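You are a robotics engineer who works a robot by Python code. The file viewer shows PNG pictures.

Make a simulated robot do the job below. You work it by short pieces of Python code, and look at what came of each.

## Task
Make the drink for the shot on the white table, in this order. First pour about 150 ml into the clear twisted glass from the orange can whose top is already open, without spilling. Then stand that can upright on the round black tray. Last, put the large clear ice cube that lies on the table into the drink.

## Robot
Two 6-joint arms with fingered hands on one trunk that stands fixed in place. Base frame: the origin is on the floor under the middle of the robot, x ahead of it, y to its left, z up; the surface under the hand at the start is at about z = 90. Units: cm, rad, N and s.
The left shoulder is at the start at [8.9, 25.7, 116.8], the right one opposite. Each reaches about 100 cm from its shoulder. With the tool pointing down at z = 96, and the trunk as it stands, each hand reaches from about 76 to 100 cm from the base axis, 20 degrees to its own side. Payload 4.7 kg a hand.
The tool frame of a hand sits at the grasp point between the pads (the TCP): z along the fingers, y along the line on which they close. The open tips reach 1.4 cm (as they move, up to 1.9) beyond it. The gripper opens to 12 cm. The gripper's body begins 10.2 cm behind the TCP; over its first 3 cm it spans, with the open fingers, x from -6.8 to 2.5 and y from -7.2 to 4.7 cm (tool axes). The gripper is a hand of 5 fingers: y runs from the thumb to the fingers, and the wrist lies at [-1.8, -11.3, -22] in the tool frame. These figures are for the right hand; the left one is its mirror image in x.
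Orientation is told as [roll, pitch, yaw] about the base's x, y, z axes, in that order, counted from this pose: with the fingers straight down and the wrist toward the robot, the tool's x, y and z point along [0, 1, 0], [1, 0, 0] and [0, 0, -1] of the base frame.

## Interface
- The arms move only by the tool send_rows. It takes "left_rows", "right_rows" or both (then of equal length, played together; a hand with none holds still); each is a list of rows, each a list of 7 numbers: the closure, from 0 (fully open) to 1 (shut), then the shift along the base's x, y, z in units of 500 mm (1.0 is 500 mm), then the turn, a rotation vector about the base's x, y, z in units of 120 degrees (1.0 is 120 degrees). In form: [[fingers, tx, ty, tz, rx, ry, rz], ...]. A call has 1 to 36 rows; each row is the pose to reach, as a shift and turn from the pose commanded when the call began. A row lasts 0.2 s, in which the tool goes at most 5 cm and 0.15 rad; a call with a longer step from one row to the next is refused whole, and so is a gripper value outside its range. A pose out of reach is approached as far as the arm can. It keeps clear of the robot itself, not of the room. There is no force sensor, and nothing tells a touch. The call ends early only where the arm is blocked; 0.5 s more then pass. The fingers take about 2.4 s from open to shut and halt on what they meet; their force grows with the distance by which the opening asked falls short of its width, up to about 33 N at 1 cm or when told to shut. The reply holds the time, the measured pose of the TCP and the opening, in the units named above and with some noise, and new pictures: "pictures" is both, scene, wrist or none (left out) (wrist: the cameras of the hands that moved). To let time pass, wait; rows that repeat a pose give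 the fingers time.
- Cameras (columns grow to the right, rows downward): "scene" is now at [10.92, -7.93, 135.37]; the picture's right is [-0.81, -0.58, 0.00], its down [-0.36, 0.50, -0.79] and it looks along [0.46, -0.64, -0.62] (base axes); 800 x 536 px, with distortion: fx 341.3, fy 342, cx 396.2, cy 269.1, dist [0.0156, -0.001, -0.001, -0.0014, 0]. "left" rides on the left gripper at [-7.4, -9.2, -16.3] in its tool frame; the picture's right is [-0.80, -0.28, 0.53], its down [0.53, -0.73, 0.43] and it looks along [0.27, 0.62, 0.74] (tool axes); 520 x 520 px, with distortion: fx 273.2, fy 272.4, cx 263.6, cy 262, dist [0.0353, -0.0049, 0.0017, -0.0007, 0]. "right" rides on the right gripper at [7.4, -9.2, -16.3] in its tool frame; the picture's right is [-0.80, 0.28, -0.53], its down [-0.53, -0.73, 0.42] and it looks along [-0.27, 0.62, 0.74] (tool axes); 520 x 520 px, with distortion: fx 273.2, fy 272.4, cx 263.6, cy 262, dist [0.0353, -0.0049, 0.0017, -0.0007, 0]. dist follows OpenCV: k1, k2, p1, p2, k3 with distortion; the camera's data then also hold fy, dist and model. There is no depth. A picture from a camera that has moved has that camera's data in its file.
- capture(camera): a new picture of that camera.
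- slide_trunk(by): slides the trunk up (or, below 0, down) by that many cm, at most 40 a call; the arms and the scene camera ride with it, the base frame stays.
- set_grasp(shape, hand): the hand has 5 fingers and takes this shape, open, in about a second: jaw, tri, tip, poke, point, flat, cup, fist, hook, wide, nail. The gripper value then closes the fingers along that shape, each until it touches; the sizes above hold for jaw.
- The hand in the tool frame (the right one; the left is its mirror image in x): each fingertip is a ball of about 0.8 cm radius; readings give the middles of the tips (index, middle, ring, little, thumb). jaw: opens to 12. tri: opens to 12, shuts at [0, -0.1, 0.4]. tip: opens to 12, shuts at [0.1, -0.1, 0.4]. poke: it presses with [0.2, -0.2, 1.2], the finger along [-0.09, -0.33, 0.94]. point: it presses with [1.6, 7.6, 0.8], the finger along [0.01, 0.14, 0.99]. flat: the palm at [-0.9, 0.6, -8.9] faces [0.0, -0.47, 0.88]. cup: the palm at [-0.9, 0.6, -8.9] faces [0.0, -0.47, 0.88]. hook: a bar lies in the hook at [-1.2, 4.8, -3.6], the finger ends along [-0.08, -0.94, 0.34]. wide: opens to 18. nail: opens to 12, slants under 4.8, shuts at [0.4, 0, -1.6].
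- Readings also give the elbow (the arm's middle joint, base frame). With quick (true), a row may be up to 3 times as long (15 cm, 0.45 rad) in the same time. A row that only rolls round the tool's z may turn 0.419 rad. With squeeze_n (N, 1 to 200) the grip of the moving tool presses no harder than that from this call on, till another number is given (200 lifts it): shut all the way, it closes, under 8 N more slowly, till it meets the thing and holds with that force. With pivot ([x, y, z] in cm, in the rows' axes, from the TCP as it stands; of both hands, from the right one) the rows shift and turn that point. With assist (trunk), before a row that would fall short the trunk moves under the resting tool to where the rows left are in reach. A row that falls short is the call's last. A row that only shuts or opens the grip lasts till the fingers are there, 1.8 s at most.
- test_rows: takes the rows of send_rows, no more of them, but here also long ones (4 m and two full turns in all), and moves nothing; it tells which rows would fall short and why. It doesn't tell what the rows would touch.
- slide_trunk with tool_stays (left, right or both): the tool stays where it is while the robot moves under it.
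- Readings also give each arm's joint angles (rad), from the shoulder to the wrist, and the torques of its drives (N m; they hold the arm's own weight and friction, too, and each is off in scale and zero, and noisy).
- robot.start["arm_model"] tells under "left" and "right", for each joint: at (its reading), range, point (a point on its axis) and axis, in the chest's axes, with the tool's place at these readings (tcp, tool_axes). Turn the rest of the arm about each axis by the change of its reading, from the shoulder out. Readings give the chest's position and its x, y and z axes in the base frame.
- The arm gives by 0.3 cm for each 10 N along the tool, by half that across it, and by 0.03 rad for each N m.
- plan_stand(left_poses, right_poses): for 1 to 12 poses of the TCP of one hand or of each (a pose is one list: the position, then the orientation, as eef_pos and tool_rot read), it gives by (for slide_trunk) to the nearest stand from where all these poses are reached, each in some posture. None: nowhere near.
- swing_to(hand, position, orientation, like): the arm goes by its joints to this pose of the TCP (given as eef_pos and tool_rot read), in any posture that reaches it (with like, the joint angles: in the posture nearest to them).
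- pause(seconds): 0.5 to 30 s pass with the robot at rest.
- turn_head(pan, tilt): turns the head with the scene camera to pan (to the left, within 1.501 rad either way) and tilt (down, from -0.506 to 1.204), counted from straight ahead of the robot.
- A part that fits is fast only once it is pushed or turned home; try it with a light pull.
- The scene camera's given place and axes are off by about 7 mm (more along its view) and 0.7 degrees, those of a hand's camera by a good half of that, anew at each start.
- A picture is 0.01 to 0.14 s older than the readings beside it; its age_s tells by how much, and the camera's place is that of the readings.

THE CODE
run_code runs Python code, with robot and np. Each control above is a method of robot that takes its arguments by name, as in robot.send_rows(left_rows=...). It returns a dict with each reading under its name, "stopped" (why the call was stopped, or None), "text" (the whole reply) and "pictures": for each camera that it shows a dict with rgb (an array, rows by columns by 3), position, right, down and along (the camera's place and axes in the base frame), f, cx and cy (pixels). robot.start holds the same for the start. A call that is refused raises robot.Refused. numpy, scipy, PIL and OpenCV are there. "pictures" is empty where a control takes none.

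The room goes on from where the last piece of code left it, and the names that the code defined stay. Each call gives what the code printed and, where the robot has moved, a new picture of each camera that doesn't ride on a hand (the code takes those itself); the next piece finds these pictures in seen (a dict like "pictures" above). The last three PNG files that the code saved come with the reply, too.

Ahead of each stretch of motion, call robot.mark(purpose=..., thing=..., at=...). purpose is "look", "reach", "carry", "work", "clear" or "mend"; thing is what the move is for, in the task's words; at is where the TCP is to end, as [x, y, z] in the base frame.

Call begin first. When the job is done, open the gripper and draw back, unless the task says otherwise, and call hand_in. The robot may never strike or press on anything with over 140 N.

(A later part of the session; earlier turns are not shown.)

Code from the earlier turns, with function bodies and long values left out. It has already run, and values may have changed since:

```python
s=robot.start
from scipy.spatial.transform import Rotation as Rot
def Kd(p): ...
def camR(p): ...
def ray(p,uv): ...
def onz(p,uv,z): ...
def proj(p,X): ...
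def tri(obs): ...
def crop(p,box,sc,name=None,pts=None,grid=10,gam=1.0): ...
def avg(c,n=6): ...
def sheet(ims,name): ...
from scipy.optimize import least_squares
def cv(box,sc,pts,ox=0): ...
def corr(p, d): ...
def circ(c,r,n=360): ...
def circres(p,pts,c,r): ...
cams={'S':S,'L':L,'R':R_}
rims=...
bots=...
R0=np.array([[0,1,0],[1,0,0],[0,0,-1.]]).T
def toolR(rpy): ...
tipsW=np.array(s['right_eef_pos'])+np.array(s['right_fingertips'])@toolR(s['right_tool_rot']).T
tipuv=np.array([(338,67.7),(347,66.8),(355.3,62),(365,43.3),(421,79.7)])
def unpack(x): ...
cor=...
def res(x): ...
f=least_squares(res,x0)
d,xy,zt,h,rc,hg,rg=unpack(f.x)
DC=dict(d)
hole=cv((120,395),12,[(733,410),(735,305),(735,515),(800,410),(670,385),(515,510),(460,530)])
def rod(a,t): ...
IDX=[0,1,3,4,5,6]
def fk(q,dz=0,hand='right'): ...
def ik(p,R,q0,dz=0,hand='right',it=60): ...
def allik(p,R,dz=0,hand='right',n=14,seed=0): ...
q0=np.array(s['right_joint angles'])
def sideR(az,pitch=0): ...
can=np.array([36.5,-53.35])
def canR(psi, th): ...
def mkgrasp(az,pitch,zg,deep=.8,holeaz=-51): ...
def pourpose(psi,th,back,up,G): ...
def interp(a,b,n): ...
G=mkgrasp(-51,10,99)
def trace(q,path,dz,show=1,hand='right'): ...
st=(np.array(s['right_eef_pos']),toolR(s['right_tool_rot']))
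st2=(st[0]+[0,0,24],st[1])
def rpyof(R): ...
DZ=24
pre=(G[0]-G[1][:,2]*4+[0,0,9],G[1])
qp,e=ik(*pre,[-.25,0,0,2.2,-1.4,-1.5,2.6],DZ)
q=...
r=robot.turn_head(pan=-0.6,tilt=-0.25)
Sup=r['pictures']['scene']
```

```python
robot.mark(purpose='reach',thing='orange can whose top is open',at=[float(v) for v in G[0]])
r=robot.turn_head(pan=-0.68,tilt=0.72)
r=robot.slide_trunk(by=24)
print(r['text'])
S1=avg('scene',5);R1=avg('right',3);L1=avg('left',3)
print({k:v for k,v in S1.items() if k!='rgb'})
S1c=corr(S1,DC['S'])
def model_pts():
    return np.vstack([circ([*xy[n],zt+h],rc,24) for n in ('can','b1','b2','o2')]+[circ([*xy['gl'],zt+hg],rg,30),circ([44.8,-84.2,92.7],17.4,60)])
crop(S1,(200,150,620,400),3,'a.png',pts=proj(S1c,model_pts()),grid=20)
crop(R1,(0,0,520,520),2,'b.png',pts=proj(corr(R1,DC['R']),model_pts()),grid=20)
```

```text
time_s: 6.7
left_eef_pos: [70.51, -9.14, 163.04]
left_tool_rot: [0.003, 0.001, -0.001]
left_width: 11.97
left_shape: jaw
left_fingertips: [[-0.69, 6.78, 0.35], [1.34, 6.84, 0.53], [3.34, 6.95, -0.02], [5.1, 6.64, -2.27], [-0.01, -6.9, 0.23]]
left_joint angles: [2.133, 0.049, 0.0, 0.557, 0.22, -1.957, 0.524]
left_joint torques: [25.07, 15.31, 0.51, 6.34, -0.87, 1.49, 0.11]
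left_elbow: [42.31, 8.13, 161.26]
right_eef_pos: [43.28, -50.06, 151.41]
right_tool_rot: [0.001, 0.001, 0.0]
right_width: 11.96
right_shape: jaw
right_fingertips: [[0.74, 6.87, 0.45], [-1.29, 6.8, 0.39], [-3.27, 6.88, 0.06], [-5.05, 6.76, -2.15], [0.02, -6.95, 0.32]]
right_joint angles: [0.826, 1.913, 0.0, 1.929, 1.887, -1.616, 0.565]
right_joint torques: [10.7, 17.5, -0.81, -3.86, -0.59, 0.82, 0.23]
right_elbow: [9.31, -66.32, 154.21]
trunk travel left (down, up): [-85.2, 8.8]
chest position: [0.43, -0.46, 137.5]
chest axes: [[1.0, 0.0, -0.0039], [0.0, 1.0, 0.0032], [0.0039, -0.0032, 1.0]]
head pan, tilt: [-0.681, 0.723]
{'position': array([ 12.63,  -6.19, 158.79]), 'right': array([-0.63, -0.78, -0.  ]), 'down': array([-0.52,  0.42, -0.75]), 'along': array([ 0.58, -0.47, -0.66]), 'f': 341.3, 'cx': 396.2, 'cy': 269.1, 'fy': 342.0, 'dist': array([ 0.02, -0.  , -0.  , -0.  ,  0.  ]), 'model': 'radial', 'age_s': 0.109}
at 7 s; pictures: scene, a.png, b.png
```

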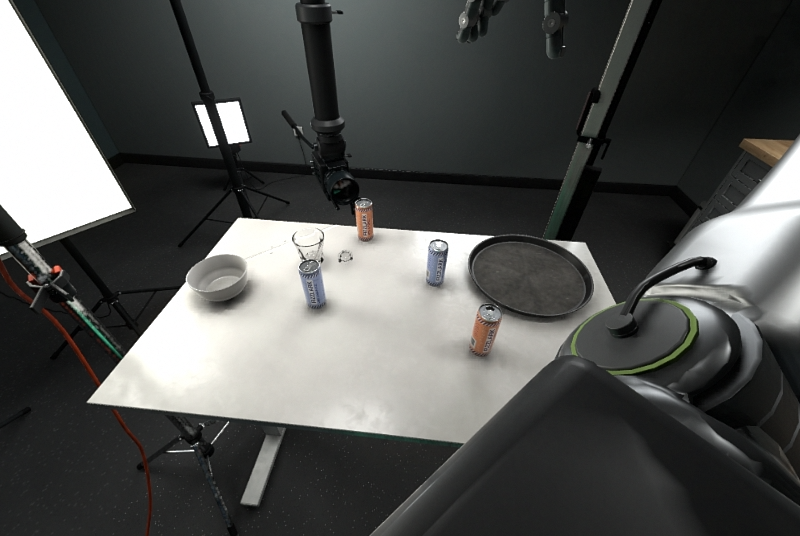

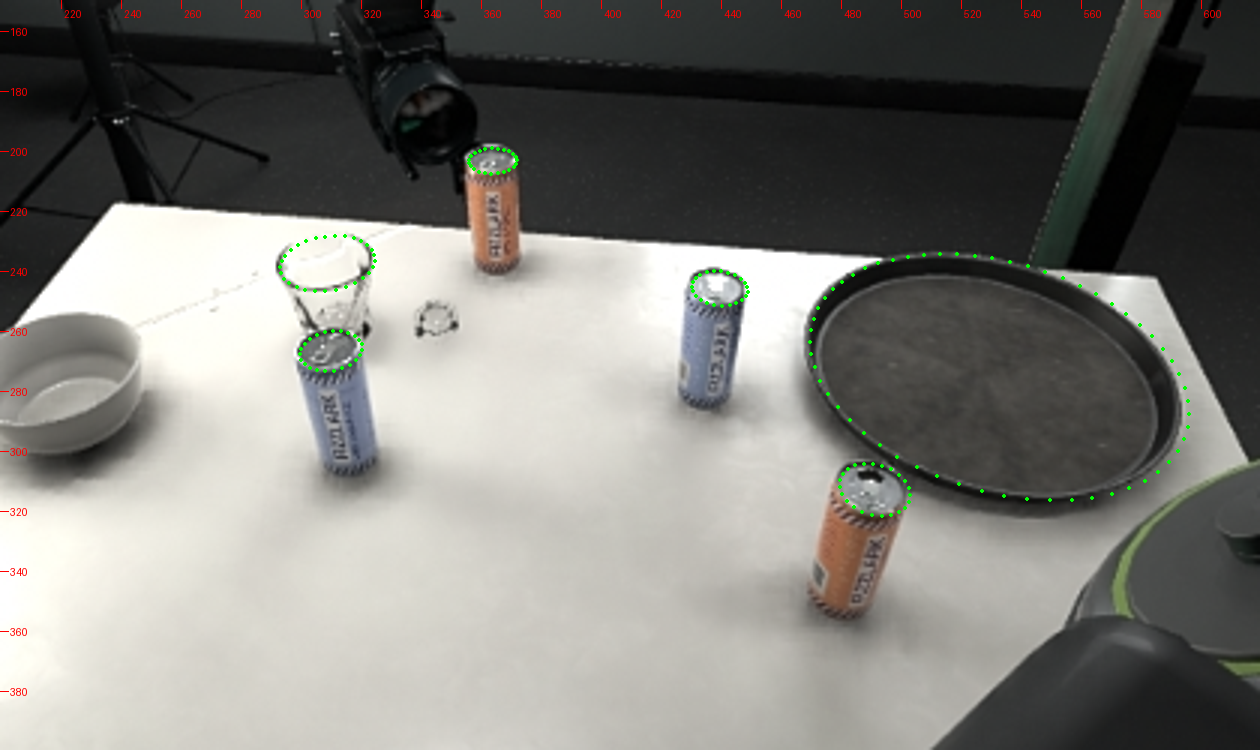

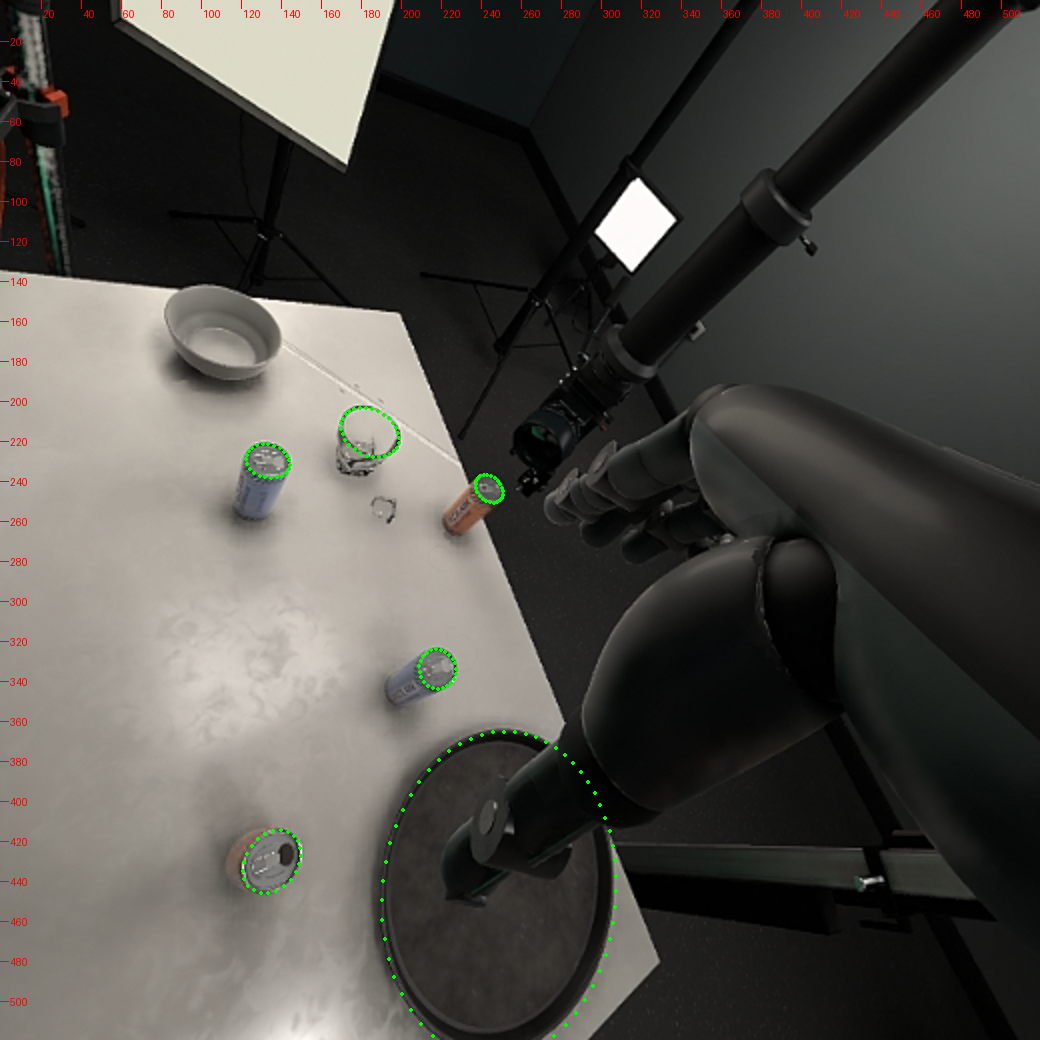

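```python
from scipy.optimize import minimize
last=r
chestP=np.array(r['chest position'])-[0,0,24];chestR=np.array(r['chest axes']).T
def state(r): return np.array(r['right_eef_pos']),toolR(r['right_tool_rot'])
def torows(cur,path,grip):
    g=np.broadcast_to(grip,(len(path),));rows=[]
    for (p_,R),c in zip(path,g):
        rows.append([float(c)]+[float(v) for v in (p_-cur[0])/50]+[float(v) for v in Rot.from_matrix(R@cur[1].T).as_rotvec()/np.radians(120)])
    return rows
def steps(cur,path):
    a=[cur]+list(path)
    return np.array([[np.linalg.norm(a[i+1][0]-a[i][0]),np.linalg.norm(Rot.from_matrix(a[i+1][1]@a[i][1].T).as_rotvec())] for i in range(len(path))])
def detJ(q,dz=24):
    P_,Rr,pts,axs=fk(q,dz);return np.linalg.det(np.array([np.r_[np.cross(axs[i],P_-pts[i])/30,axs[i]] for i in IDX]))
qa=np.array(r['right_joint angles']);cur=state(r)
pre=(G[0]-G[1][:,2]*3+[0,0,11],G[1]);qp,e=ik(*pre,[-.25,0,0,2.2,-1.4,-1.5,2.6],DZ);print(pre[0],qp)
HP=np.array([[0,-7.9,1.3],[1.5,8.6,1.3],[-4,8.6,1],[-6.8,8,-1.5],[-6.8,3,-9],[-6.8,-7,-13]])
def qpath(x,T):
    B=np.array([np.sin(np.pi*T),np.sin(2*np.pi*T)]).T
    Q=qa+(qp-qa)*T[:,None];Q[:,IDX]+=B@x.reshape(2,6);return Q
def cost(x):
    T=np.linspace(0,1,21);Q=qpath(x,T);F=[fk(q,24) for q in Q];Pp=np.array([f_[0] for f_ in F])
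    c=np.sum(np.diff(Pp,axis=0)**2)*20/2500+np.sum(np.diff(Q,axis=0)**2)*20/10
    c+=20/7*sum(np.sum(Rot.from_matrix(F[i+1][1]@F[i][1].T).as_rotvec()**2) for i in range(20))
    for f_,q,t in zip(F,Q,T):
        zl=(f_[0]+HP@f_[1].T)[:,2].min(); c+=.02*max(0,104+25*(1-t)-zl)**2*(t<.97)
        c+=20*max(0,q[3]-2.42)**2+20*max(0,-1.88-q[5])**2+20*max(0,-.06-q[1])**2
    return c
o=minimize(cost,np.zeros(12),method='BFGS',options=dict(maxiter=40));print(o.fun,cost(np.zeros(12)))
for t,q in zip(np.linspace(0,1,15),qpath(o.x,np.linspace(0,1,15))):
    p_,Rr,pts,_=fk(q,DZ);print('%.2f'%t,p_,q,'det %.3f'%detJ(q),'low %.1f'%(p_+HP@Rr.T)[:,2].min(),'elb',pts[3],'wr',pts[5])
```

```text
[ 35.14 -51.68 110.52] [-0.18 -0.04  0.    2.41 -1.43 -1.57  2.36]
4.588758277783827 6.412062024244129
0.00 [ 42.66 -49.72 151.77] [ 0.83  1.91  0.    1.93  1.89 -1.62  0.56] det -0.016 low 150.5 elb [  9.54 -66.3  154.24] wr [ 31.28 -51.48 173.78]
0.07 [ 45.21 -51.15 147.25] [ 0.77  1.83  0.    2.02  1.68 -1.67  0.75] det -0.139 low 145.9 elb [ 12.05 -67.07 151.76] wr [ 33.73 -49.79 169.24]
0.14 [ 47.68 -52.36 143.29] [ 0.72  1.75  0.    2.11  1.47 -1.72  0.92] det -0.236 low 141.4 elb [ 14.35 -67.67 148.85] wr [ 35.52 -48.19 164.54]
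0.21 [ 50.13 -53.41 139.75] [ 0.65  1.66  0.    2.2   1.25 -1.76  1.09] det -0.313 low 137.2 elb [ 16.38 -68.09 145.37] wr [ 36.81 -46.83 159.66]
0.29 [ 52.42 -54.34 136.49] [ 0.58  1.56  0.    2.27  1.01 -1.8   1.23] det -0.376 low 133.1 elb [ 18.   -68.27 141.2 ] wr [ 37.7  -45.77 154.58]
0.36 [ 54.3  -55.2  133.35] [ 0.49  1.46  0.    2.32  0.76 -1.83  1.36] det -0.432 low 129.2 elb [ 19.   -68.11 136.25] wr [ 38.21 -44.99 149.29]
0.43 [ 55.45 -56.07 130.2 ] [ 0.39  1.34  0.    2.37  0.49 -1.86  1.47] det -0.489 low 125.5 elb [ 19.17 -67.45 130.58] wr [ 38.29 -44.38 143.84]
0.50 [ 55.64 -56.99 126.98] [ 0.29  1.21  0.    2.4   0.22 -1.87  1.56] det -0.549 low 122.0 elb [ 18.37 -66.07 124.36] wr [ 37.92 -43.79 138.33]
0.57 [ 54.71 -57.91 123.7 ] [ 0.2   1.06  0.    2.42 -0.04 -1.87  1.66] det -0.614 low 118.8 elb [ 16.62 -63.73 117.91] wr [ 37.1  -43.01 132.92]
0.64 [ 52.7  -58.61 120.47] [ 0.1   0.9   0.    2.43 -0.31 -1.85  1.75] det -0.684 low 116.0 elb [ 14.11 -60.2  111.62] wr [ 35.91 -41.83 127.79]
0.71 [ 49.8  -58.82 117.45] [ 0.02  0.73  0.    2.43 -0.56 -1.82  1.85] det -0.752 low 113.6 elb [ 11.22 -55.36 105.88] wr [ 34.5  -40.1  123.17]
0.79 [ 46.34 -58.27 114.8 ] [-0.04  0.55  0.    2.43 -0.8  -1.77  1.96] det -0.811 low 111.8 elb [  8.35 -49.22 101.07] wr [ 33.09 -37.73 119.23]
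0.86 [ 42.61 -56.86 112.68] [-0.1   0.36  0.    2.42 -1.02 -1.71  2.09] det -0.851 low 108.5 elb [  5.85 -41.93  97.49] wr [ 31.83 -34.74 116.11]
0.93 [ 38.84 -54.6  111.23] [-0.14  0.16  0.    2.42 -1.23 -1.64  2.22] det -0.861 low 105.8 elb [  3.91 -33.8   95.4 ] wr [ 30.84 -31.24 113.9 ]
1.00 [ 35.14 -51.68 110.52] [-0.18 -0.04  0.    2.41 -1.43 -1.57  2.36] det -0.835 low 104.1 elb [  2.56 -25.26  94.97] wr [ 30.1  -27.44 112.59]
at 7 s; pictures: none, as the robot has not moved
```

```python
def ease(n,a=.25):
    t=np.linspace(0,1,n+1);v=np.minimum(1,np.minimum(t,1-t)/a+.15);v=(v[1:]+v[:-1])/2;return np.cumsum(v)/v.sum()
T=ease(26);Q=qpath(o.x,T);f0=fk(qa,24)
path=[]
for t,q in zip(T,Q):
    p_,Rr,_,_=fk(q,24)
    path.append((p_+(cur[0]-f0[0])*(1-t)+np.array([0,0,1.2])*t,rod_(t) if False else Rot.from_rotvec(Rot.from_matrix(cur[1]@f0[1].T).as_rotvec()*(1-t)).as_matrix()@Rr))
print(steps(cur,path).max(0))
rows=torows(cur,path,0)
print(robot.test_rows(right_rows=rows)['text'])
fin=path[-1]
print(robot.test_rows(right_rows=torows(cur,path+interp(fin,(G[0],G[1]),4),0))['text'])
```

```text
[2.95 0.15]
every row is in reach
right fingertips at the last pose, as now bent (base frame): [[29.8, -56.1, 112.5], [29.7, -55.9, 110.5], [29.1, -55.3, 108.7], [27.7, -53.3, 107.3], [40.4, -47.3, 111.9]]
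every row is in reach
right fingertips at the last pose, as now bent (base frame): [[31.7, -58.4, 99.8], [31.5, -58.2, 97.8], [30.9, -57.6, 95.9], [29.5, -55.6, 94.5], [42.2, -49.6, 99.1]]
at 7 s; pictures: scene
```

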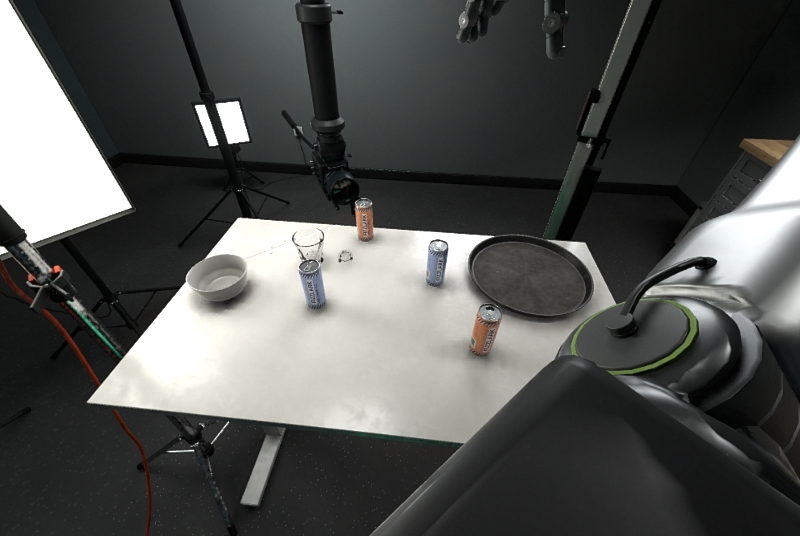

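```python
T=ease(29);Q=qpath(o.x,T)
path=[]
for t,q in zip(T,Q):
    p_,Rr,_,_=fk(q,24)
    path.append((p_+(cur[0]-f0[0])*(1-t)+np.array([0,0,1.2])*t,Rot.from_rotvec(Rot.from_matrix(cur[1]@f0[1].T).as_rotvec()*(1-t)).as_matrix()@Rr))
print(steps(cur,path).max(0))
def brief(r):
    print('t',r['time_s'],'stopped',r['stopped'],'\n pos',r['right_eef_pos'],'rot',r['right_tool_rot'],'w',r['right_width'],'\n q',r['right_joint angles'],'\n tau',r['right_joint torques'],'elb',r['right_elbow'],'chest',r['chest position'],'\n tips',r['right_fingertips'])
    extra=[l for l in r['text'].split('\n') if not l.startswith(('left_','right_','time_s','trunk tr','chest','head'))]
    if extra: print(extra)
robot.mark(purpose='reach',thing='orange can whose top is open',at=[float(v) for v in G[0]])
r=robot.send_rows(right_rows=torows(cur,path,0));brief(r);cmd=path[-1];print(cmd[0],rpyof(cmd[1]))
R2=avg('right',3);S2=avg('scene',3);r2=r
crop(R2,(0,0,520,520),2,'b.png',pts=proj(corr(R2,DC['R']),model_pts()),grid=20)
```

```text
[2.65 0.13]
t 13.8 stopped None 
 pos [34.77, -51.46, 111.89] rot [1.393, -0.007, -2.464] w 11.97 
 q [-0.171, -0.047, 0.0, 2.457, -1.443, -1.574, 2.302] 
 tau [4.75, 1.17, -1.21, 8.46, -1.68, 1.15, -0.07] elb [3.19, -24.69, 95.13] chest [0.51, -0.08, 137.56] 
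 tips [[0.74, 6.87, 0.45], [-1.29, 6.8, 0.39], [-3.27, 6.88, 0.06], [-5.05, 6.76, -2.15], [0.02, -6.95, 0.32]]
["right joints allow a turn about the tool's z of: [0.175, -2.443]"]
[ 35.14 -51.68 111.72] [ 1.4  -0.   -2.46]
at 14 s; pictures: scene, b.png
```

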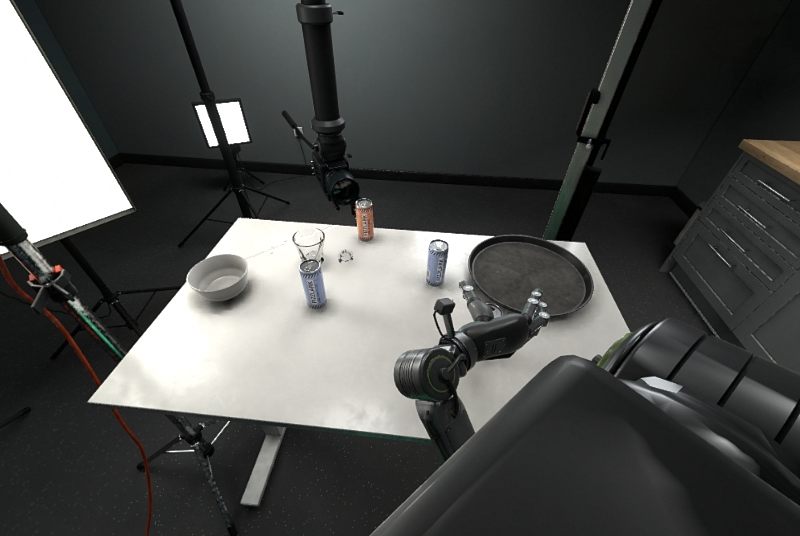

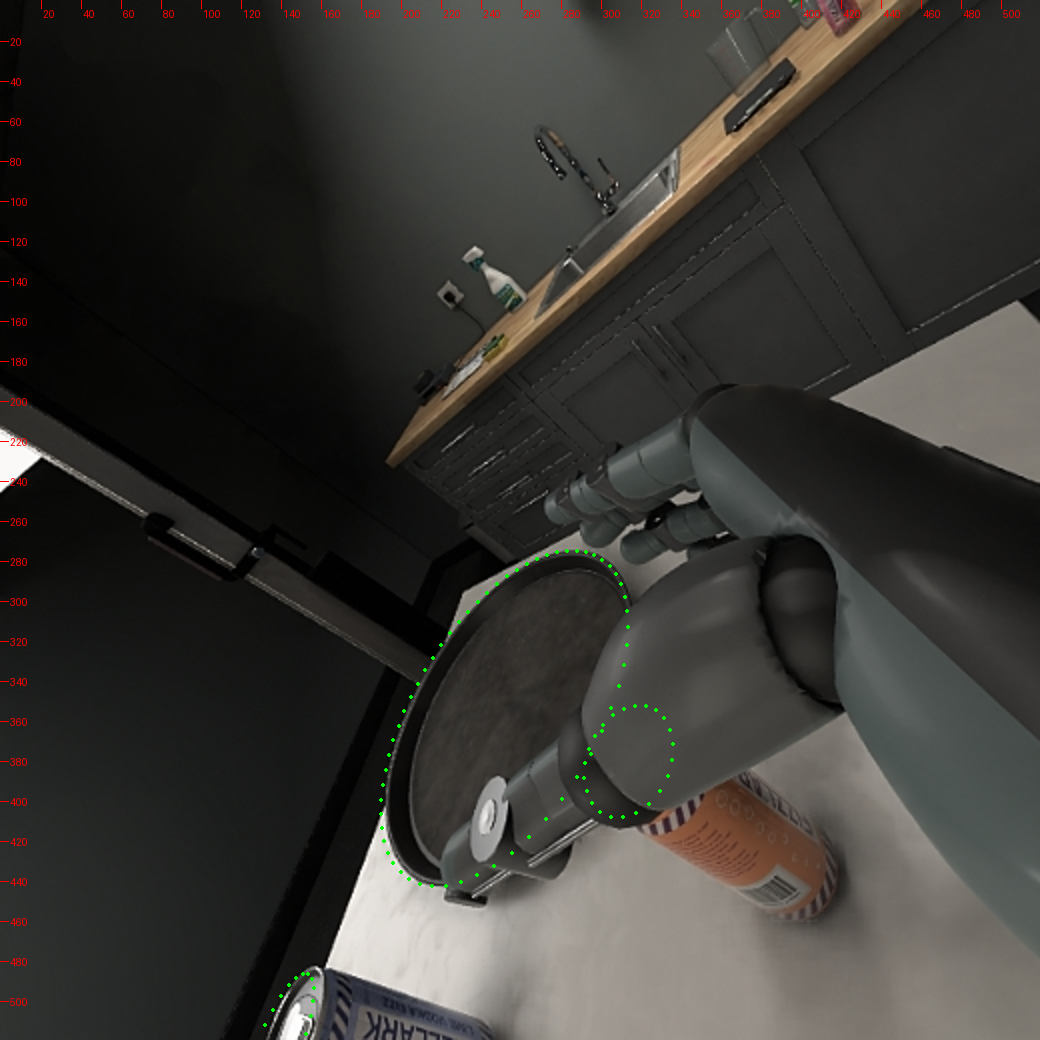

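```python
R2c=corr(R2,DC['R'])
pp=np.vstack([circ([*can,z],2.62,60) for z in (90.8,101.5)])
crop(R2,(300,370,440,480),9,'a.png',pts=proj(R2c,pp),gam=.7)
crop(R2,(110,460,270,520),8,'b.png',pts=proj(R2c,circ([*xy['b2'],zt+h],rc,40)),gam=.7)
```

```text
at 14 s; pictures: a.png, b.png
```

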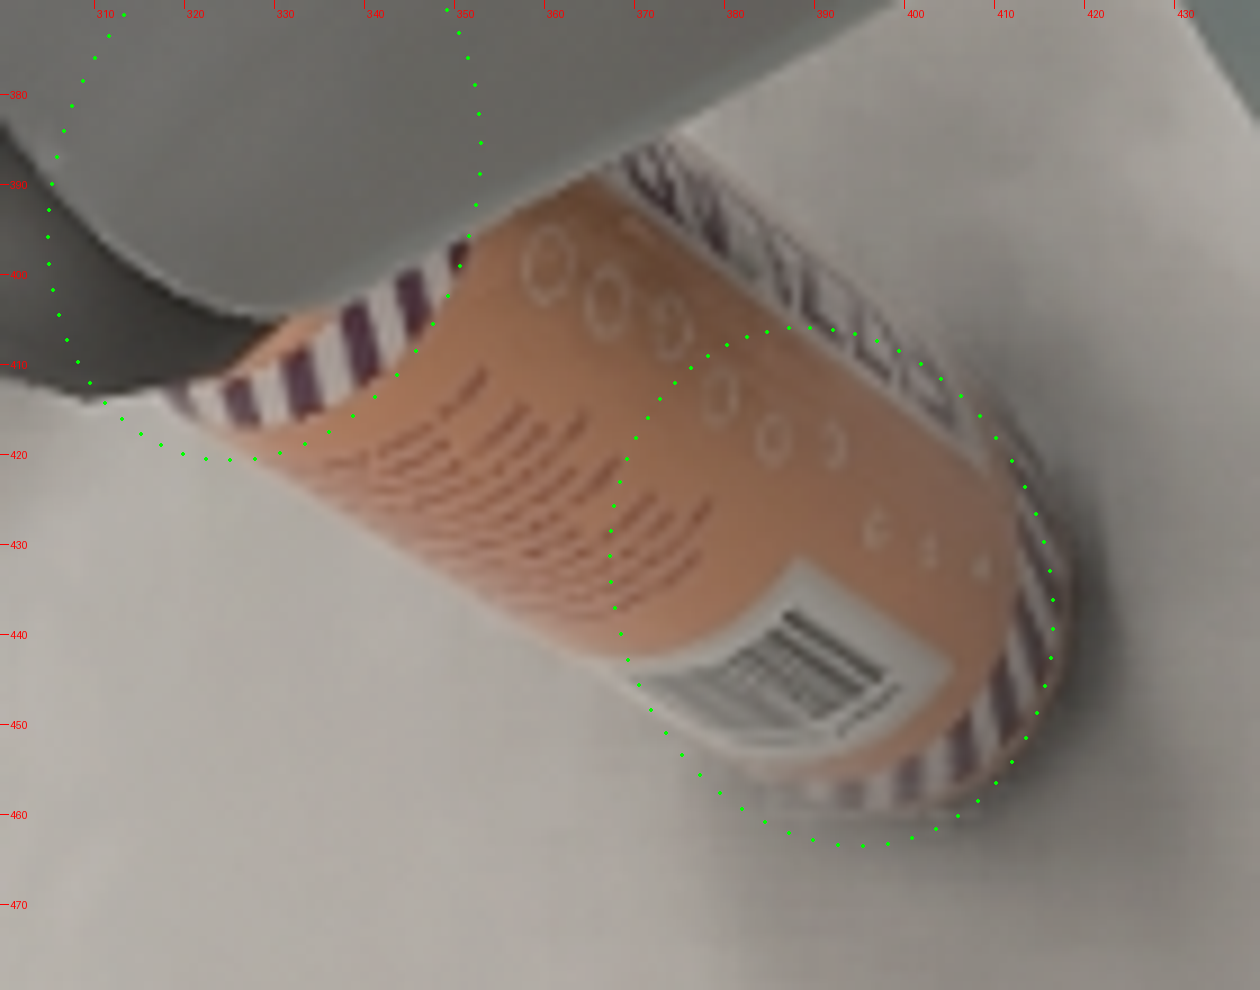

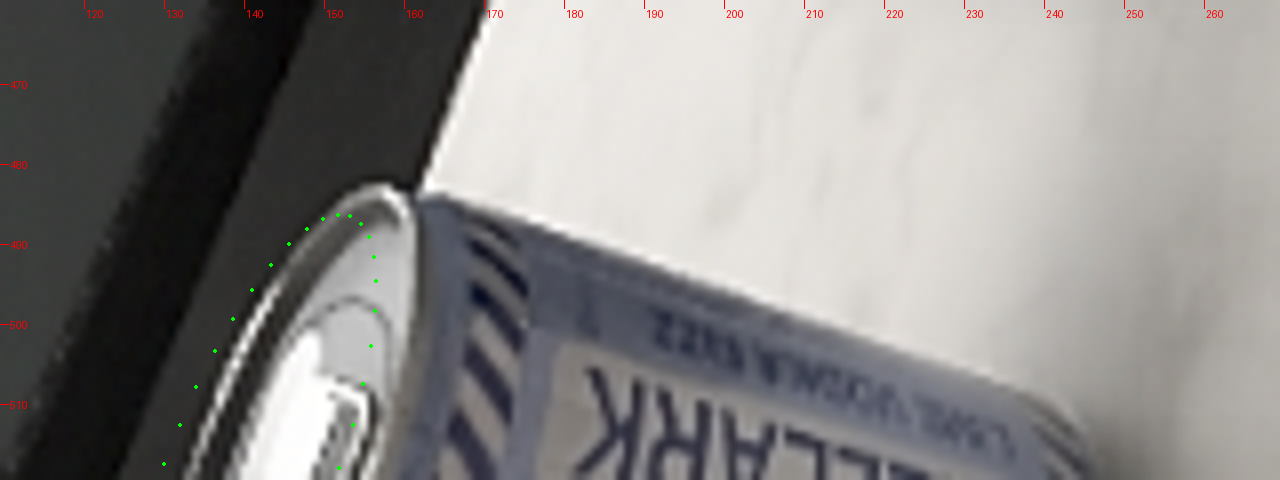

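```python
cams.update({'R2':R2,'R1':R1,'S1':S1})
sil=[('R2','can',cv((300,370),9,[(165,400),(400,553),(620,690),(690,140),(830,255),(960,372)])),
('R2','b2',cv((110,460),8,[(460,200),(720,285),(1020,385)])),
('S','can',cv((398,215),12,[(110,330),(90,780),(460,330),(412,800)])),
('S','b2',cv((328,168),12,[(722,290),(765,700),(1000,290),(1022,700)],576))]
rims.append(('R2','b2',cv((110,460),8,[(187,460),(260,310),(330,210),(380,187),(413,230),(405,350),(378,460)])))
bots.append(('R2','can',cv((300,370),9,[(1072,590),(1035,735),(920,815)])))
sheet([crop(R1,(180,140,220,170),10),crop(R1,(310,465,350,495),10),crop(S1,(218,202,258,232),10),crop(S1,(565,227,605,257),10)],'a.png')
sheet([crop(R2,(490,135,520,165),10,gam=.7),crop(R2,(215,280,255,310),10,gam=.7),crop(S1,(72,388,112,418),10)],'b.png')
```

```text
at 14 s; pictures: a.png, b.png
```

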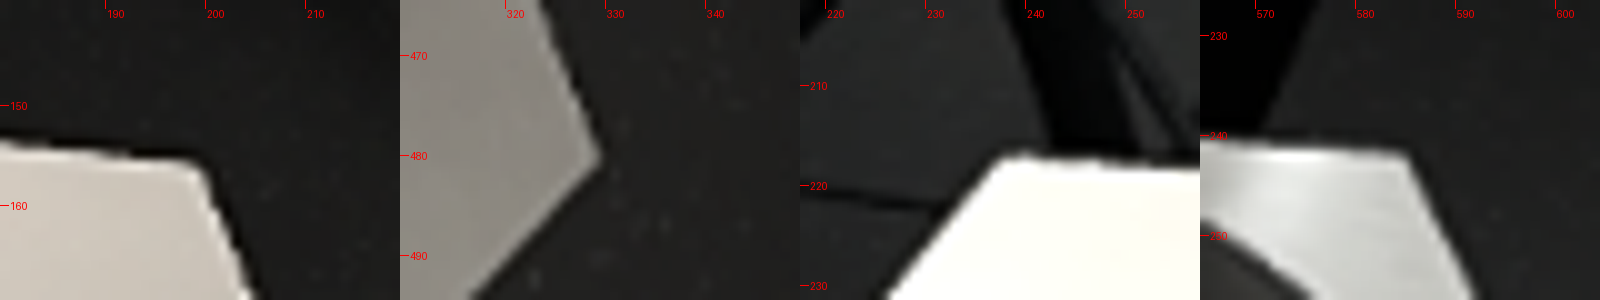

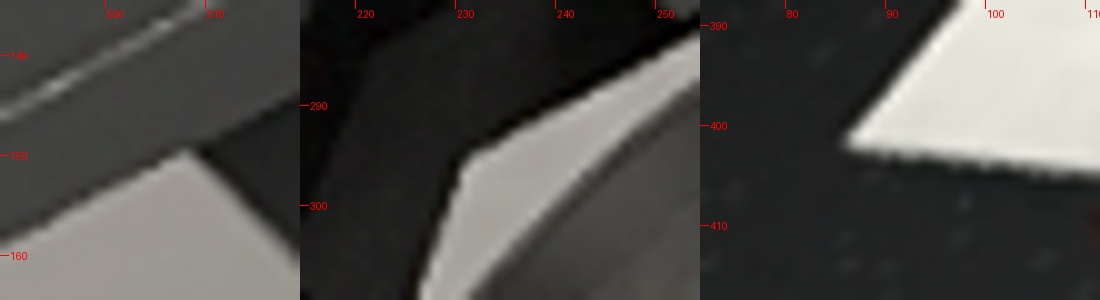

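```python
cor+=[('R1','c1',(199.6,155.7)),('R1','c2',(329.6,480.3)),('S1','c1',(237.3,216.8)),('S1','c2',(585,241.7)),('R2','c2',(231,295.4))]
def silres(p,pts,c,r):
    out=[]
    for uv in pts:
        o_,v=ray(p,uv);w=np.array(c)-o_[:2];hz=np.linalg.norm(v[:2]);u=v[:2]/hz
        dd=abs(u[0]*w[1]-u[1]*w[0]);out.append((dd-r)/((w@u)/hz)*p['f'])
    return out
def solve(x0):
    views=sorted(cams)
    def res(x):
        d,xy,zt,h,rc,hg,rg=unpack(x);rb=x[37];ev=x[38:].reshape(-1,6)
        C={k:corr(cams[k],d[k[0]]+ev[i]) for i,k in enumerate(views)}; o=[]
        for c,n,pts in rims: o+=[e/.6 for e in circres(C[c],pts,[*xy[n],zt+(hg if n=='gl' else h)],rg if n=='gl' else rc)]
        for c,n,pts in bots: o+=[e/1.0 for e in circres(C[c],pts,[*xy[n],zt+.4],rb-.1)]
        for c,n,pts in sil: o+=[e/.6 for e in silres(C[c],pts,xy[n],rb)]
        for c,n,uv in cor: o+=list((proj(C[c],[*xy[n],zt])[0]-uv)/.5)
        o+=list((proj(C['S'],tipsW)-tipuv).ravel()/1.8)
        o+=list(d['S']/[.45,.45,.8,.008,.008,.008])+list(d['L']/[.25,.25,.4,.005,.005,.005])+list(d['R']/[.25,.25,.4,.005,.005,.005])
        o+=list((ev/[.08,.08,.08,.0015,.0015,.0015]).ravel())
        return np.array(o)
    f=least_squares(res,np.r_[x0[:38],np.zeros(6*len(views))],x_scale='jac',max_nfev=15)
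    d,xy,zt,h,rc,hg,rg=unpack(f.x)
    print({k:(v[:3],np.degrees(v[3:])) for k,v in d.items()});print(xy);print('zt,h,rc,hg,rg,rb',f.x[32:38],np.sqrt(np.mean(f.fun**2)))
    print(np.sqrt(np.diag(np.linalg.inv(f.jac.T@f.jac)))[18:38])
    ev=f.x[38:].reshape(-1,6)
    return f,{k:corr(cams[k],d[k[0]]+ev[i]) for i,k in enumerate(views)}
f,C=solve(np.r_[f.x[:37],2.65]);d,xy,zt,h,rc,hg,rg=unpack(f.x);DC=dict(d)
ctr=np.r_[xy['can'],zt+h]
for dzl in (.3,.5):
  for uv in hole:
    v=onz(C['R'],uv,zt+h-dzl)-ctr; print(v,round(np.hypot(*v[:2]),2),round(np.degrees(np.arctan2(v[1],v[0]))))
print('ice',tri([(C['S'],(239.3,221.3)),(C['R'],(221.7,212.7))]))
```

```text
{'S': (array([0.96, 0.15, 0.06]), array([-0.35,  0.41, -0.65])), 'L': (array([-0.18, -0.1 , -0.15]), array([ 0.16, -0.01, -0.01])), 'R': (array([-0.53, -0.32, -0.  ]), array([-0.3 , -0.04,  0.21]))}
{'can': array([ 36.32, -53.27]), 'b1': array([ 73.22, -30.1 ]), 'b2': array([ 59.78, -60.78]), 'o2': array([ 89.27, -57.13]), 'gl': array([ 89.2 , -37.63]), 'c1': array([126.59, -28.32]), 'c2': array([  42.42, -113.12])}
zt,h,rc,hg,rg,rb [90.15 13.22  2.45  9.2   4.42  2.62] 0.5355376925822034
[0.08 0.14 0.23 0.15 0.16 0.18 0.32 0.22 0.32 0.17 0.55 0.24 0.16 0.46 0.26 0.1  0.02 0.11 0.04 0.03]
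[ 0.73 -0.87 -0.3 ] 1.13 -50
[ 1.58 -0.44 -0.3 ] 1.64 -16
[-0.09 -1.33 -0.3 ] 1.33 -94
[ 0.95 -1.56 -0.3 ] 1.82 -59
[ 0.72 -0.13 -0.3 ] 0.74 -10
[-0.7   0.85 -0.3 ] 1.1 130
[-1.01  1.28 -0.3 ] 1.63 128
[ 0.74 -0.93 -0.5 ] 1.19 -51
[ 1.6 -0.5 -0.5] 1.67 -17
[-0.08 -1.39 -0.5 ] 1.4 -93
[ 0.96 -1.62 -0.5 ] 1.89 -59
[ 0.74 -0.18 -0.5 ] 0.76 -14
[-0.69  0.8  -0.5 ] 1.06 131
[-1.    1.23 -0.5 ] 1.59 129
ice (array([ 83.38, -45.52,  91.63]), [0.08, 0.08])
at 14 s; pictures: none, as the robot has not moved
```

```python
can=np.array(xy['can']);ZT=zt;HC=13.25;GL=np.array(xy['gl']);ZG=zt+hg;LIP=np.array([2.45,0,HC])
G=mkgrasp(-51,7,98.8,deep=.9)
cur=(np.array([34.84,-51.58,111.85]),cmd[1])
def spline(keys,T):
    # keys: poses; T in 0..1 by a blend of way and turn
    from scipy.interpolate import PchipInterpolator,CubicSpline
    from scipy.spatial.transform import RotationSpline
    st_=steps(keys[0],keys[1:]);u=np.r_[0,np.cumsum(np.maximum(st_[:,0]/5,st_[:,1]/.15))];u/=u[-1]
    Pp=PchipInterpolator(u,np.array([k[0] for k in keys]))(T)
    rv=np.array([Rot.from_matrix(k[1]@keys[0][1].T).as_rotvec() for k in keys])
    Rv=PchipInterpolator(u,rv)(T)
    return [(p_,Rot.from_rotvec(v).as_matrix()@keys[0][1]) for p_,v in zip(Pp,Rv)]
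path=spline([cur,(G[0]+[-1.3,1.6,4],G[1]),(G[0],G[1])],ease(8))
print(steps(cur,path).max(0))
rows=torows(cur,path,np.linspace(0.04,.3,8))
t_=robot.test_rows(right_rows=rows)['text'];print(t_)
if t_.startswith('every'):
    r=robot.send_rows(right_rows=rows);brief(r);cmd=path[-1];print(cmd[0],rpyof(cmd[1]))
    R3=avg('right',3);r3=r
    pp=np.vstack([circ([*can,ZT+HC],2.45,60),circ([*can,ZT+.4],2.55,60)])
    crop(R3,(100,150,460,520),3,'b.png',pts=proj(corr(R3,DC['R']),pp),grid=20,gam=.8)
```

```text
[2.13 0.02]
every row is in reach
right fingertips at the last pose, as now bent (base frame): [[31.9, -58.5, 99.5], [31.8, -58.4, 97.5], [31.2, -57.9, 95.6], [29.9, -55.9, 94.1], [42.4, -49.7, 98.8]]
t 16.0 stopped None 
 pos [36.86, -53.7, 98.93] rot [1.449, 0.004, -2.468] w 8.45 
 q [-0.257, 0.012, 0.0, 2.053, -1.433, -1.503, 2.829] 
 tau [4.94, 3.7, -1.15, 9.76, -1.98, 0.2, -0.02] elb [-0.79, -26.94, 95.33] chest [0.5, -0.08, 137.56] 
 tips [[0.71, 5.36, 0.5], [-1.28, 5.07, 0.51], [-3.12, 5.14, 0.03], [-5.01, 5.26, -1.55], [0.01, -5.03, 0.46]]
["right joints allow a turn about the tool's z of: [0.349, -2.793]"]
[ 36.88 -53.97  98.8 ] [ 1.45  0.   -2.46]
at 16 s; pictures: scene, b.png
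```

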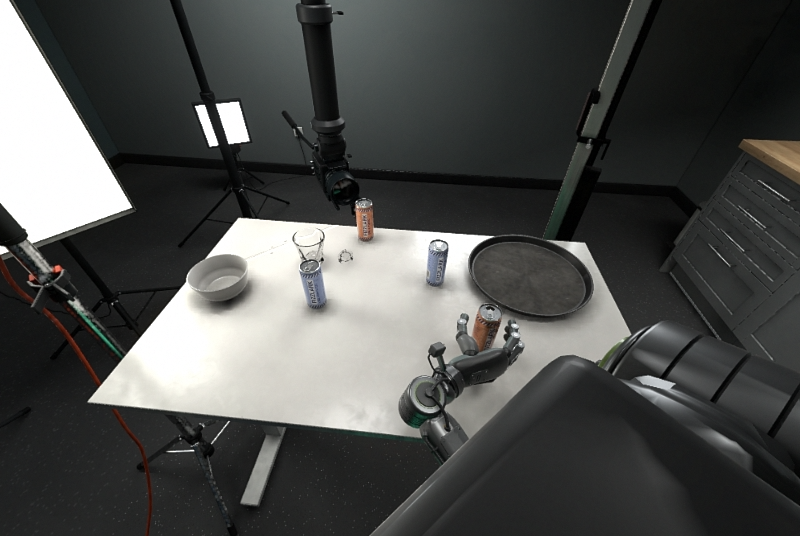

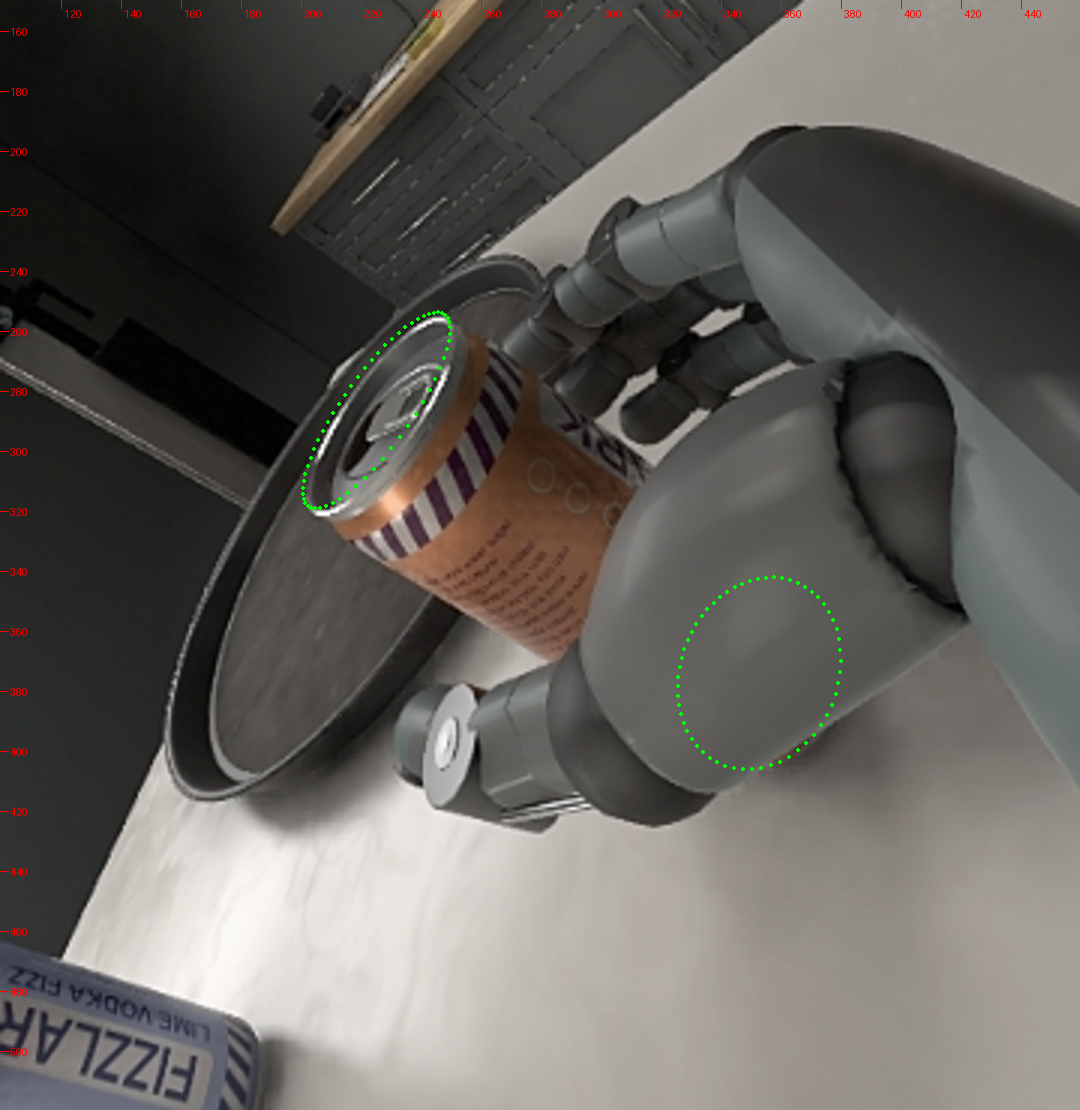

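```python
t_=robot.capture(camera='right');print([k for k in t_.keys()])
r=robot.send_rows(right_rows=[[1,0,0,0,0,0,0]],squeeze_n=16);brief(r);r4=r
R4=avg('right',3)
a=crop(R3,(185,235,305,355),7,gam=.8);b=crop(R4,(185,235,305,355),7,gam=.8);sheet([a,b],'a.png')
crop(R4,(100,150,460,520),3,'b.png',grid=20,gam=.8)
```

```text
['stopped', 'text', 'taken', 'pictures']
t 18.5 stopped None 
 pos [36.86, -53.73, 98.92] rot [1.447, 0.0, -2.466] w 3.94 
 q [-0.257, 0.012, 0.0, 2.053, -1.433, -1.503, 2.824] 
 tau [4.51, 2.68, -0.96, 9.92, -2.18, 0.49, 0.1] elb [-0.79, -26.94, 95.33] chest [0.5, -0.1, 137.56] 
 tips [[0.7, 2.45, 0.49], [-1.34, 2.7, 0.52], [-3.27, 2.96, -0.03], [-5.15, 2.66, -1.37], [0.1, -2.98, 0.28]]
["right joints allow a turn about the tool's z of: [0.349, -2.793]"]
at 18 s; pictures: scene, a.png, b.png
```

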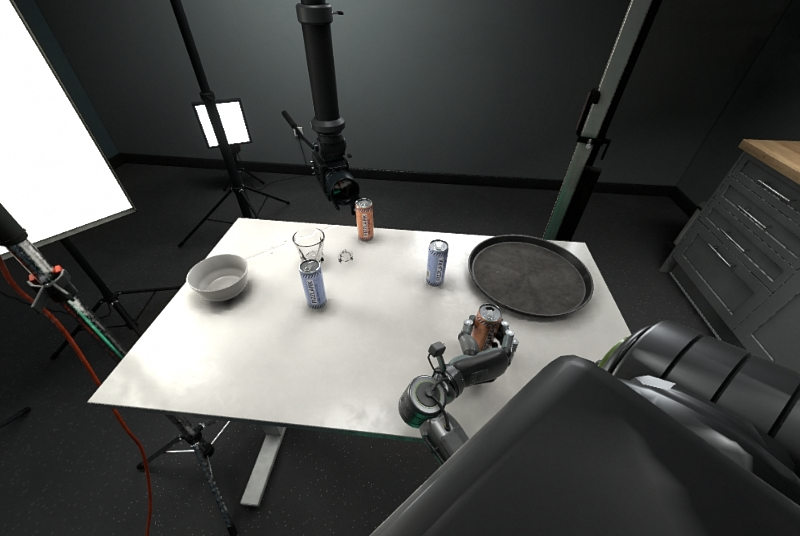

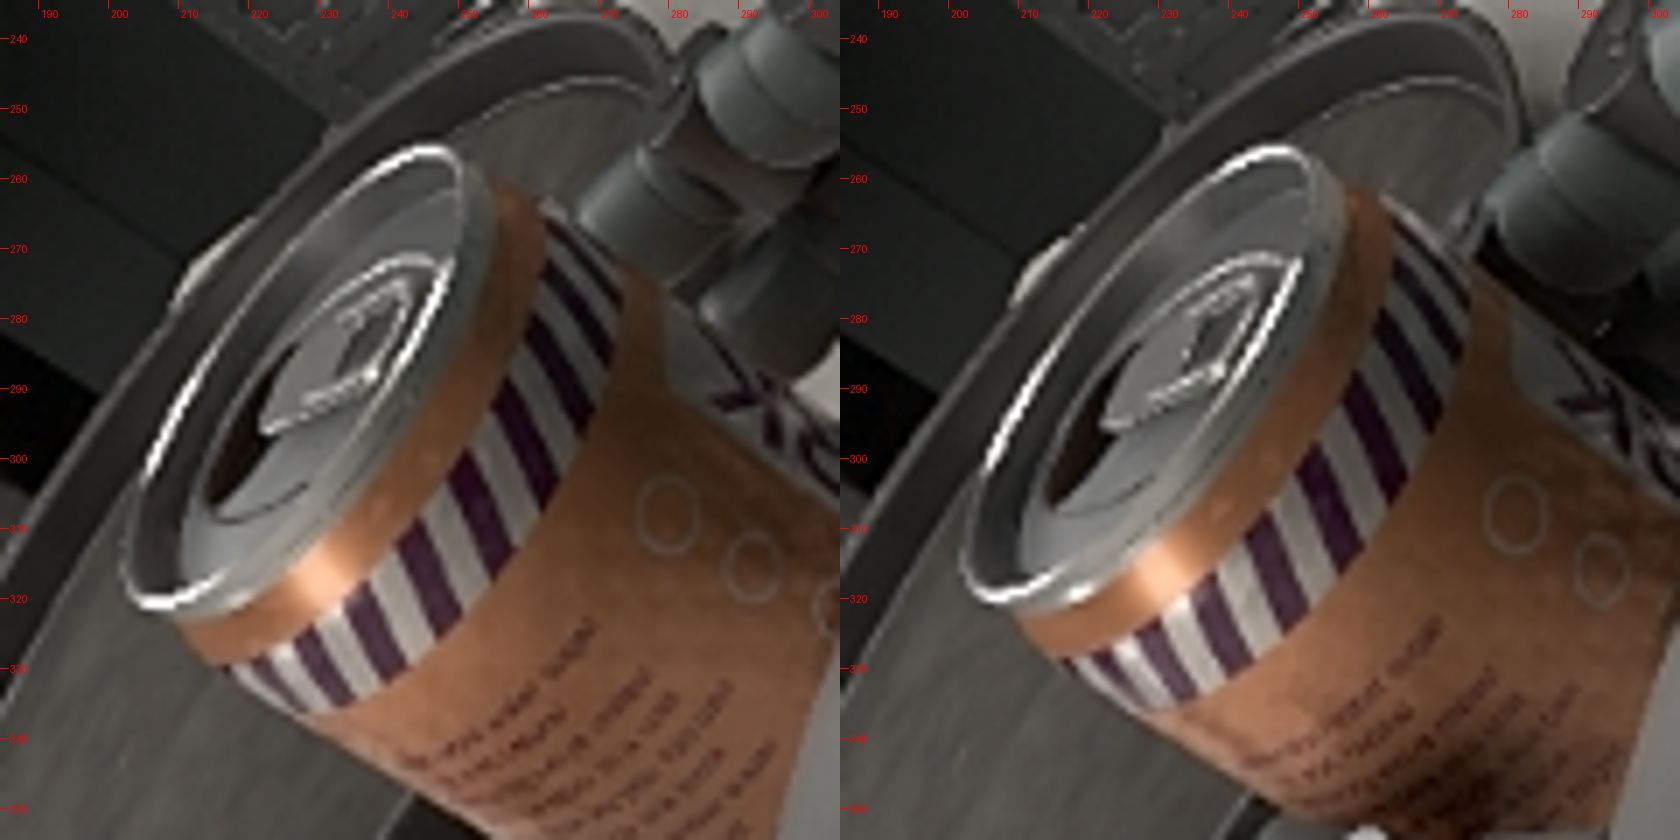

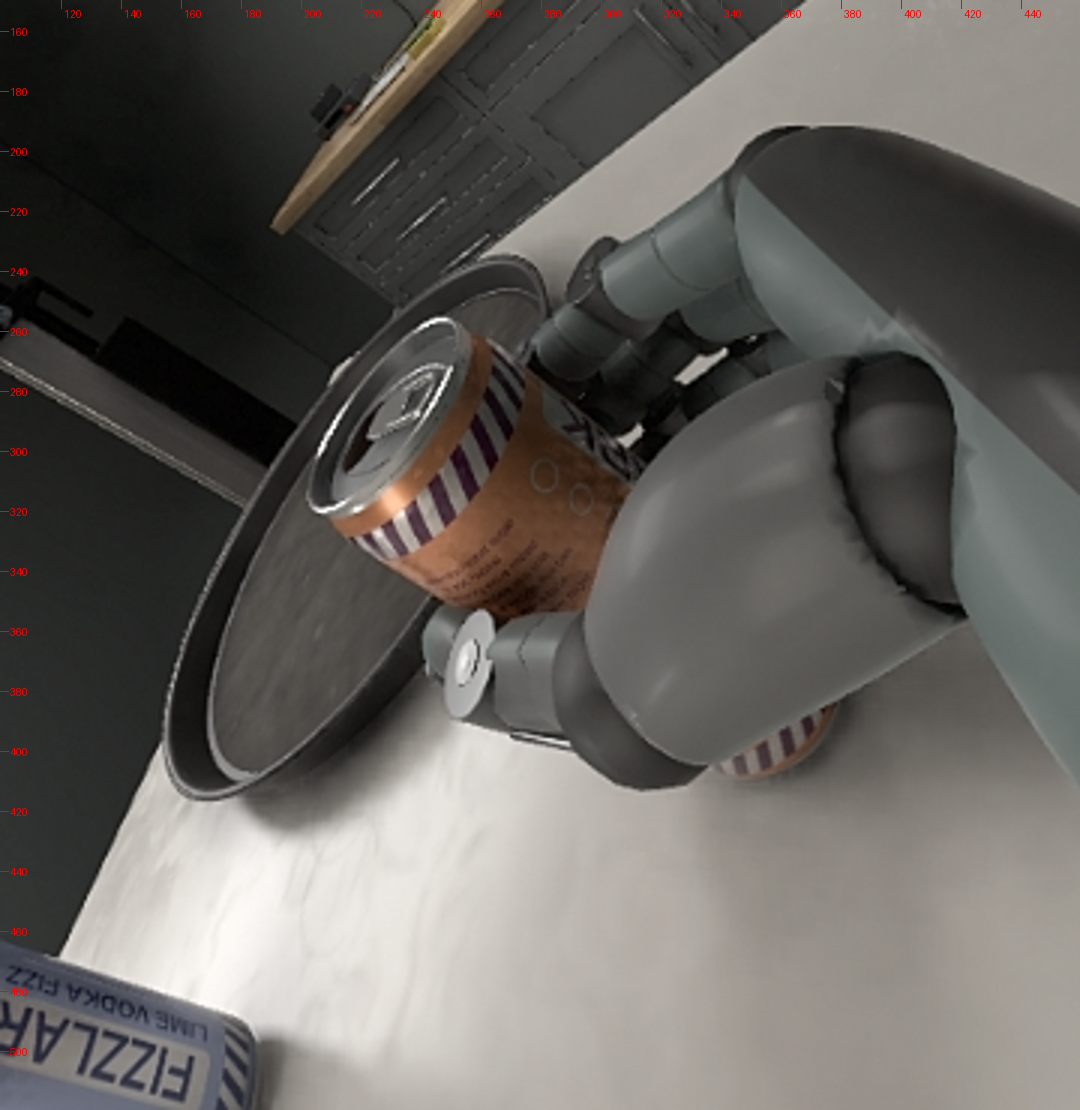

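```python
cams['R3']=R3
rim3=cv((185,235),7,[(124,570),(150,470),(200,372),(290,245),(380,165),(430,149),(463,190),(450,265),(410,370),(330,480),(225,578),(158,604)])
rim4=cv((185,235),7,[(964,565),(990,465),(1040,368),(1135,243),(1228,165),(1278,149),(1313,190),(1300,265),(1258,368),(1178,475),(1065,575),(998,599)],840)
rims.append(('R3','can',rim3))
sil.append(('R3','can',cv((185,235),7,[(330,727),(500,830),(660,283),(830,410)])))
f,C=solve(f.x);d,xy,zt,h,rc,hg,rg=unpack(f.x);DC=dict(d)
for nm,p_,pts in (('R3',R3,rim3),('R4',R4,rim4)):
    pc_=corr(p_,DC['R'])
    g=least_squares(lambda c:circres(pc_,pts,c,rc),[36.3,-53.3,103.4]);print(nm,g.x,np.abs(g.fun).max())
R4c=corr(R4,DC['R'])
for uv in cv((185,235),7,[(1052,505),(1138,345),(1105,430),(1230,370),(1255,290)],840):
    v=onz(R4c,uv,g.x[2]-.45)-g.x;print(v,round(np.hypot(*v[:2]),2),round(np.degrees(np.arctan2(v[1],v[0]))))
```

```text
{'S': (array([ 0.89,  0.22, -0.04]), array([-0.34,  0.46, -0.59])), 'L': (array([-0.23, -0.14, -0.1 ]), array([ 0.25, -0.03, -0.  ])), 'R': (array([-0.55, -0.35, -0.03]), array([-0.34,  0.04,  0.31]))}
{'can': array([ 36.32, -53.28]), 'b1': array([ 73.39, -30.11]), 'b2': array([ 59.87, -60.87]), 'o2': array([ 89.47, -57.27]), 'gl': array([ 89.42, -37.69]), 'c1': array([127.01, -28.41]), 'c2': array([  42.35, -113.32])}
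zt,h,rc,hg,rg,rb [89.99 13.28  2.46  9.25  4.44  2.61] 0.5725687022962744
[0.07 0.13 0.21 0.13 0.13 0.16 0.27 0.21 0.28 0.16 0.49 0.22 0.15 0.37 0.21 0.09 0.02 0.11 0.03 0.02]
R3 [ 36.35 -53.28 103.23] 1.0814263608145942
R4 [ 36.31 -53.21 103.24] 1.302489484435546
[ 1.66 -0.81 -0.45] 1.85 -26
[ 0.03 -1.7  -0.45] 1.7 -89
[ 0.8  -0.91 -0.45] 1.21 -48
[-0.51  0.85 -0.45] 0.99 121
[-1.18  0.1  -0.45] 1.18 175
at 18 s; pictures: none, as the robot has not moved
```

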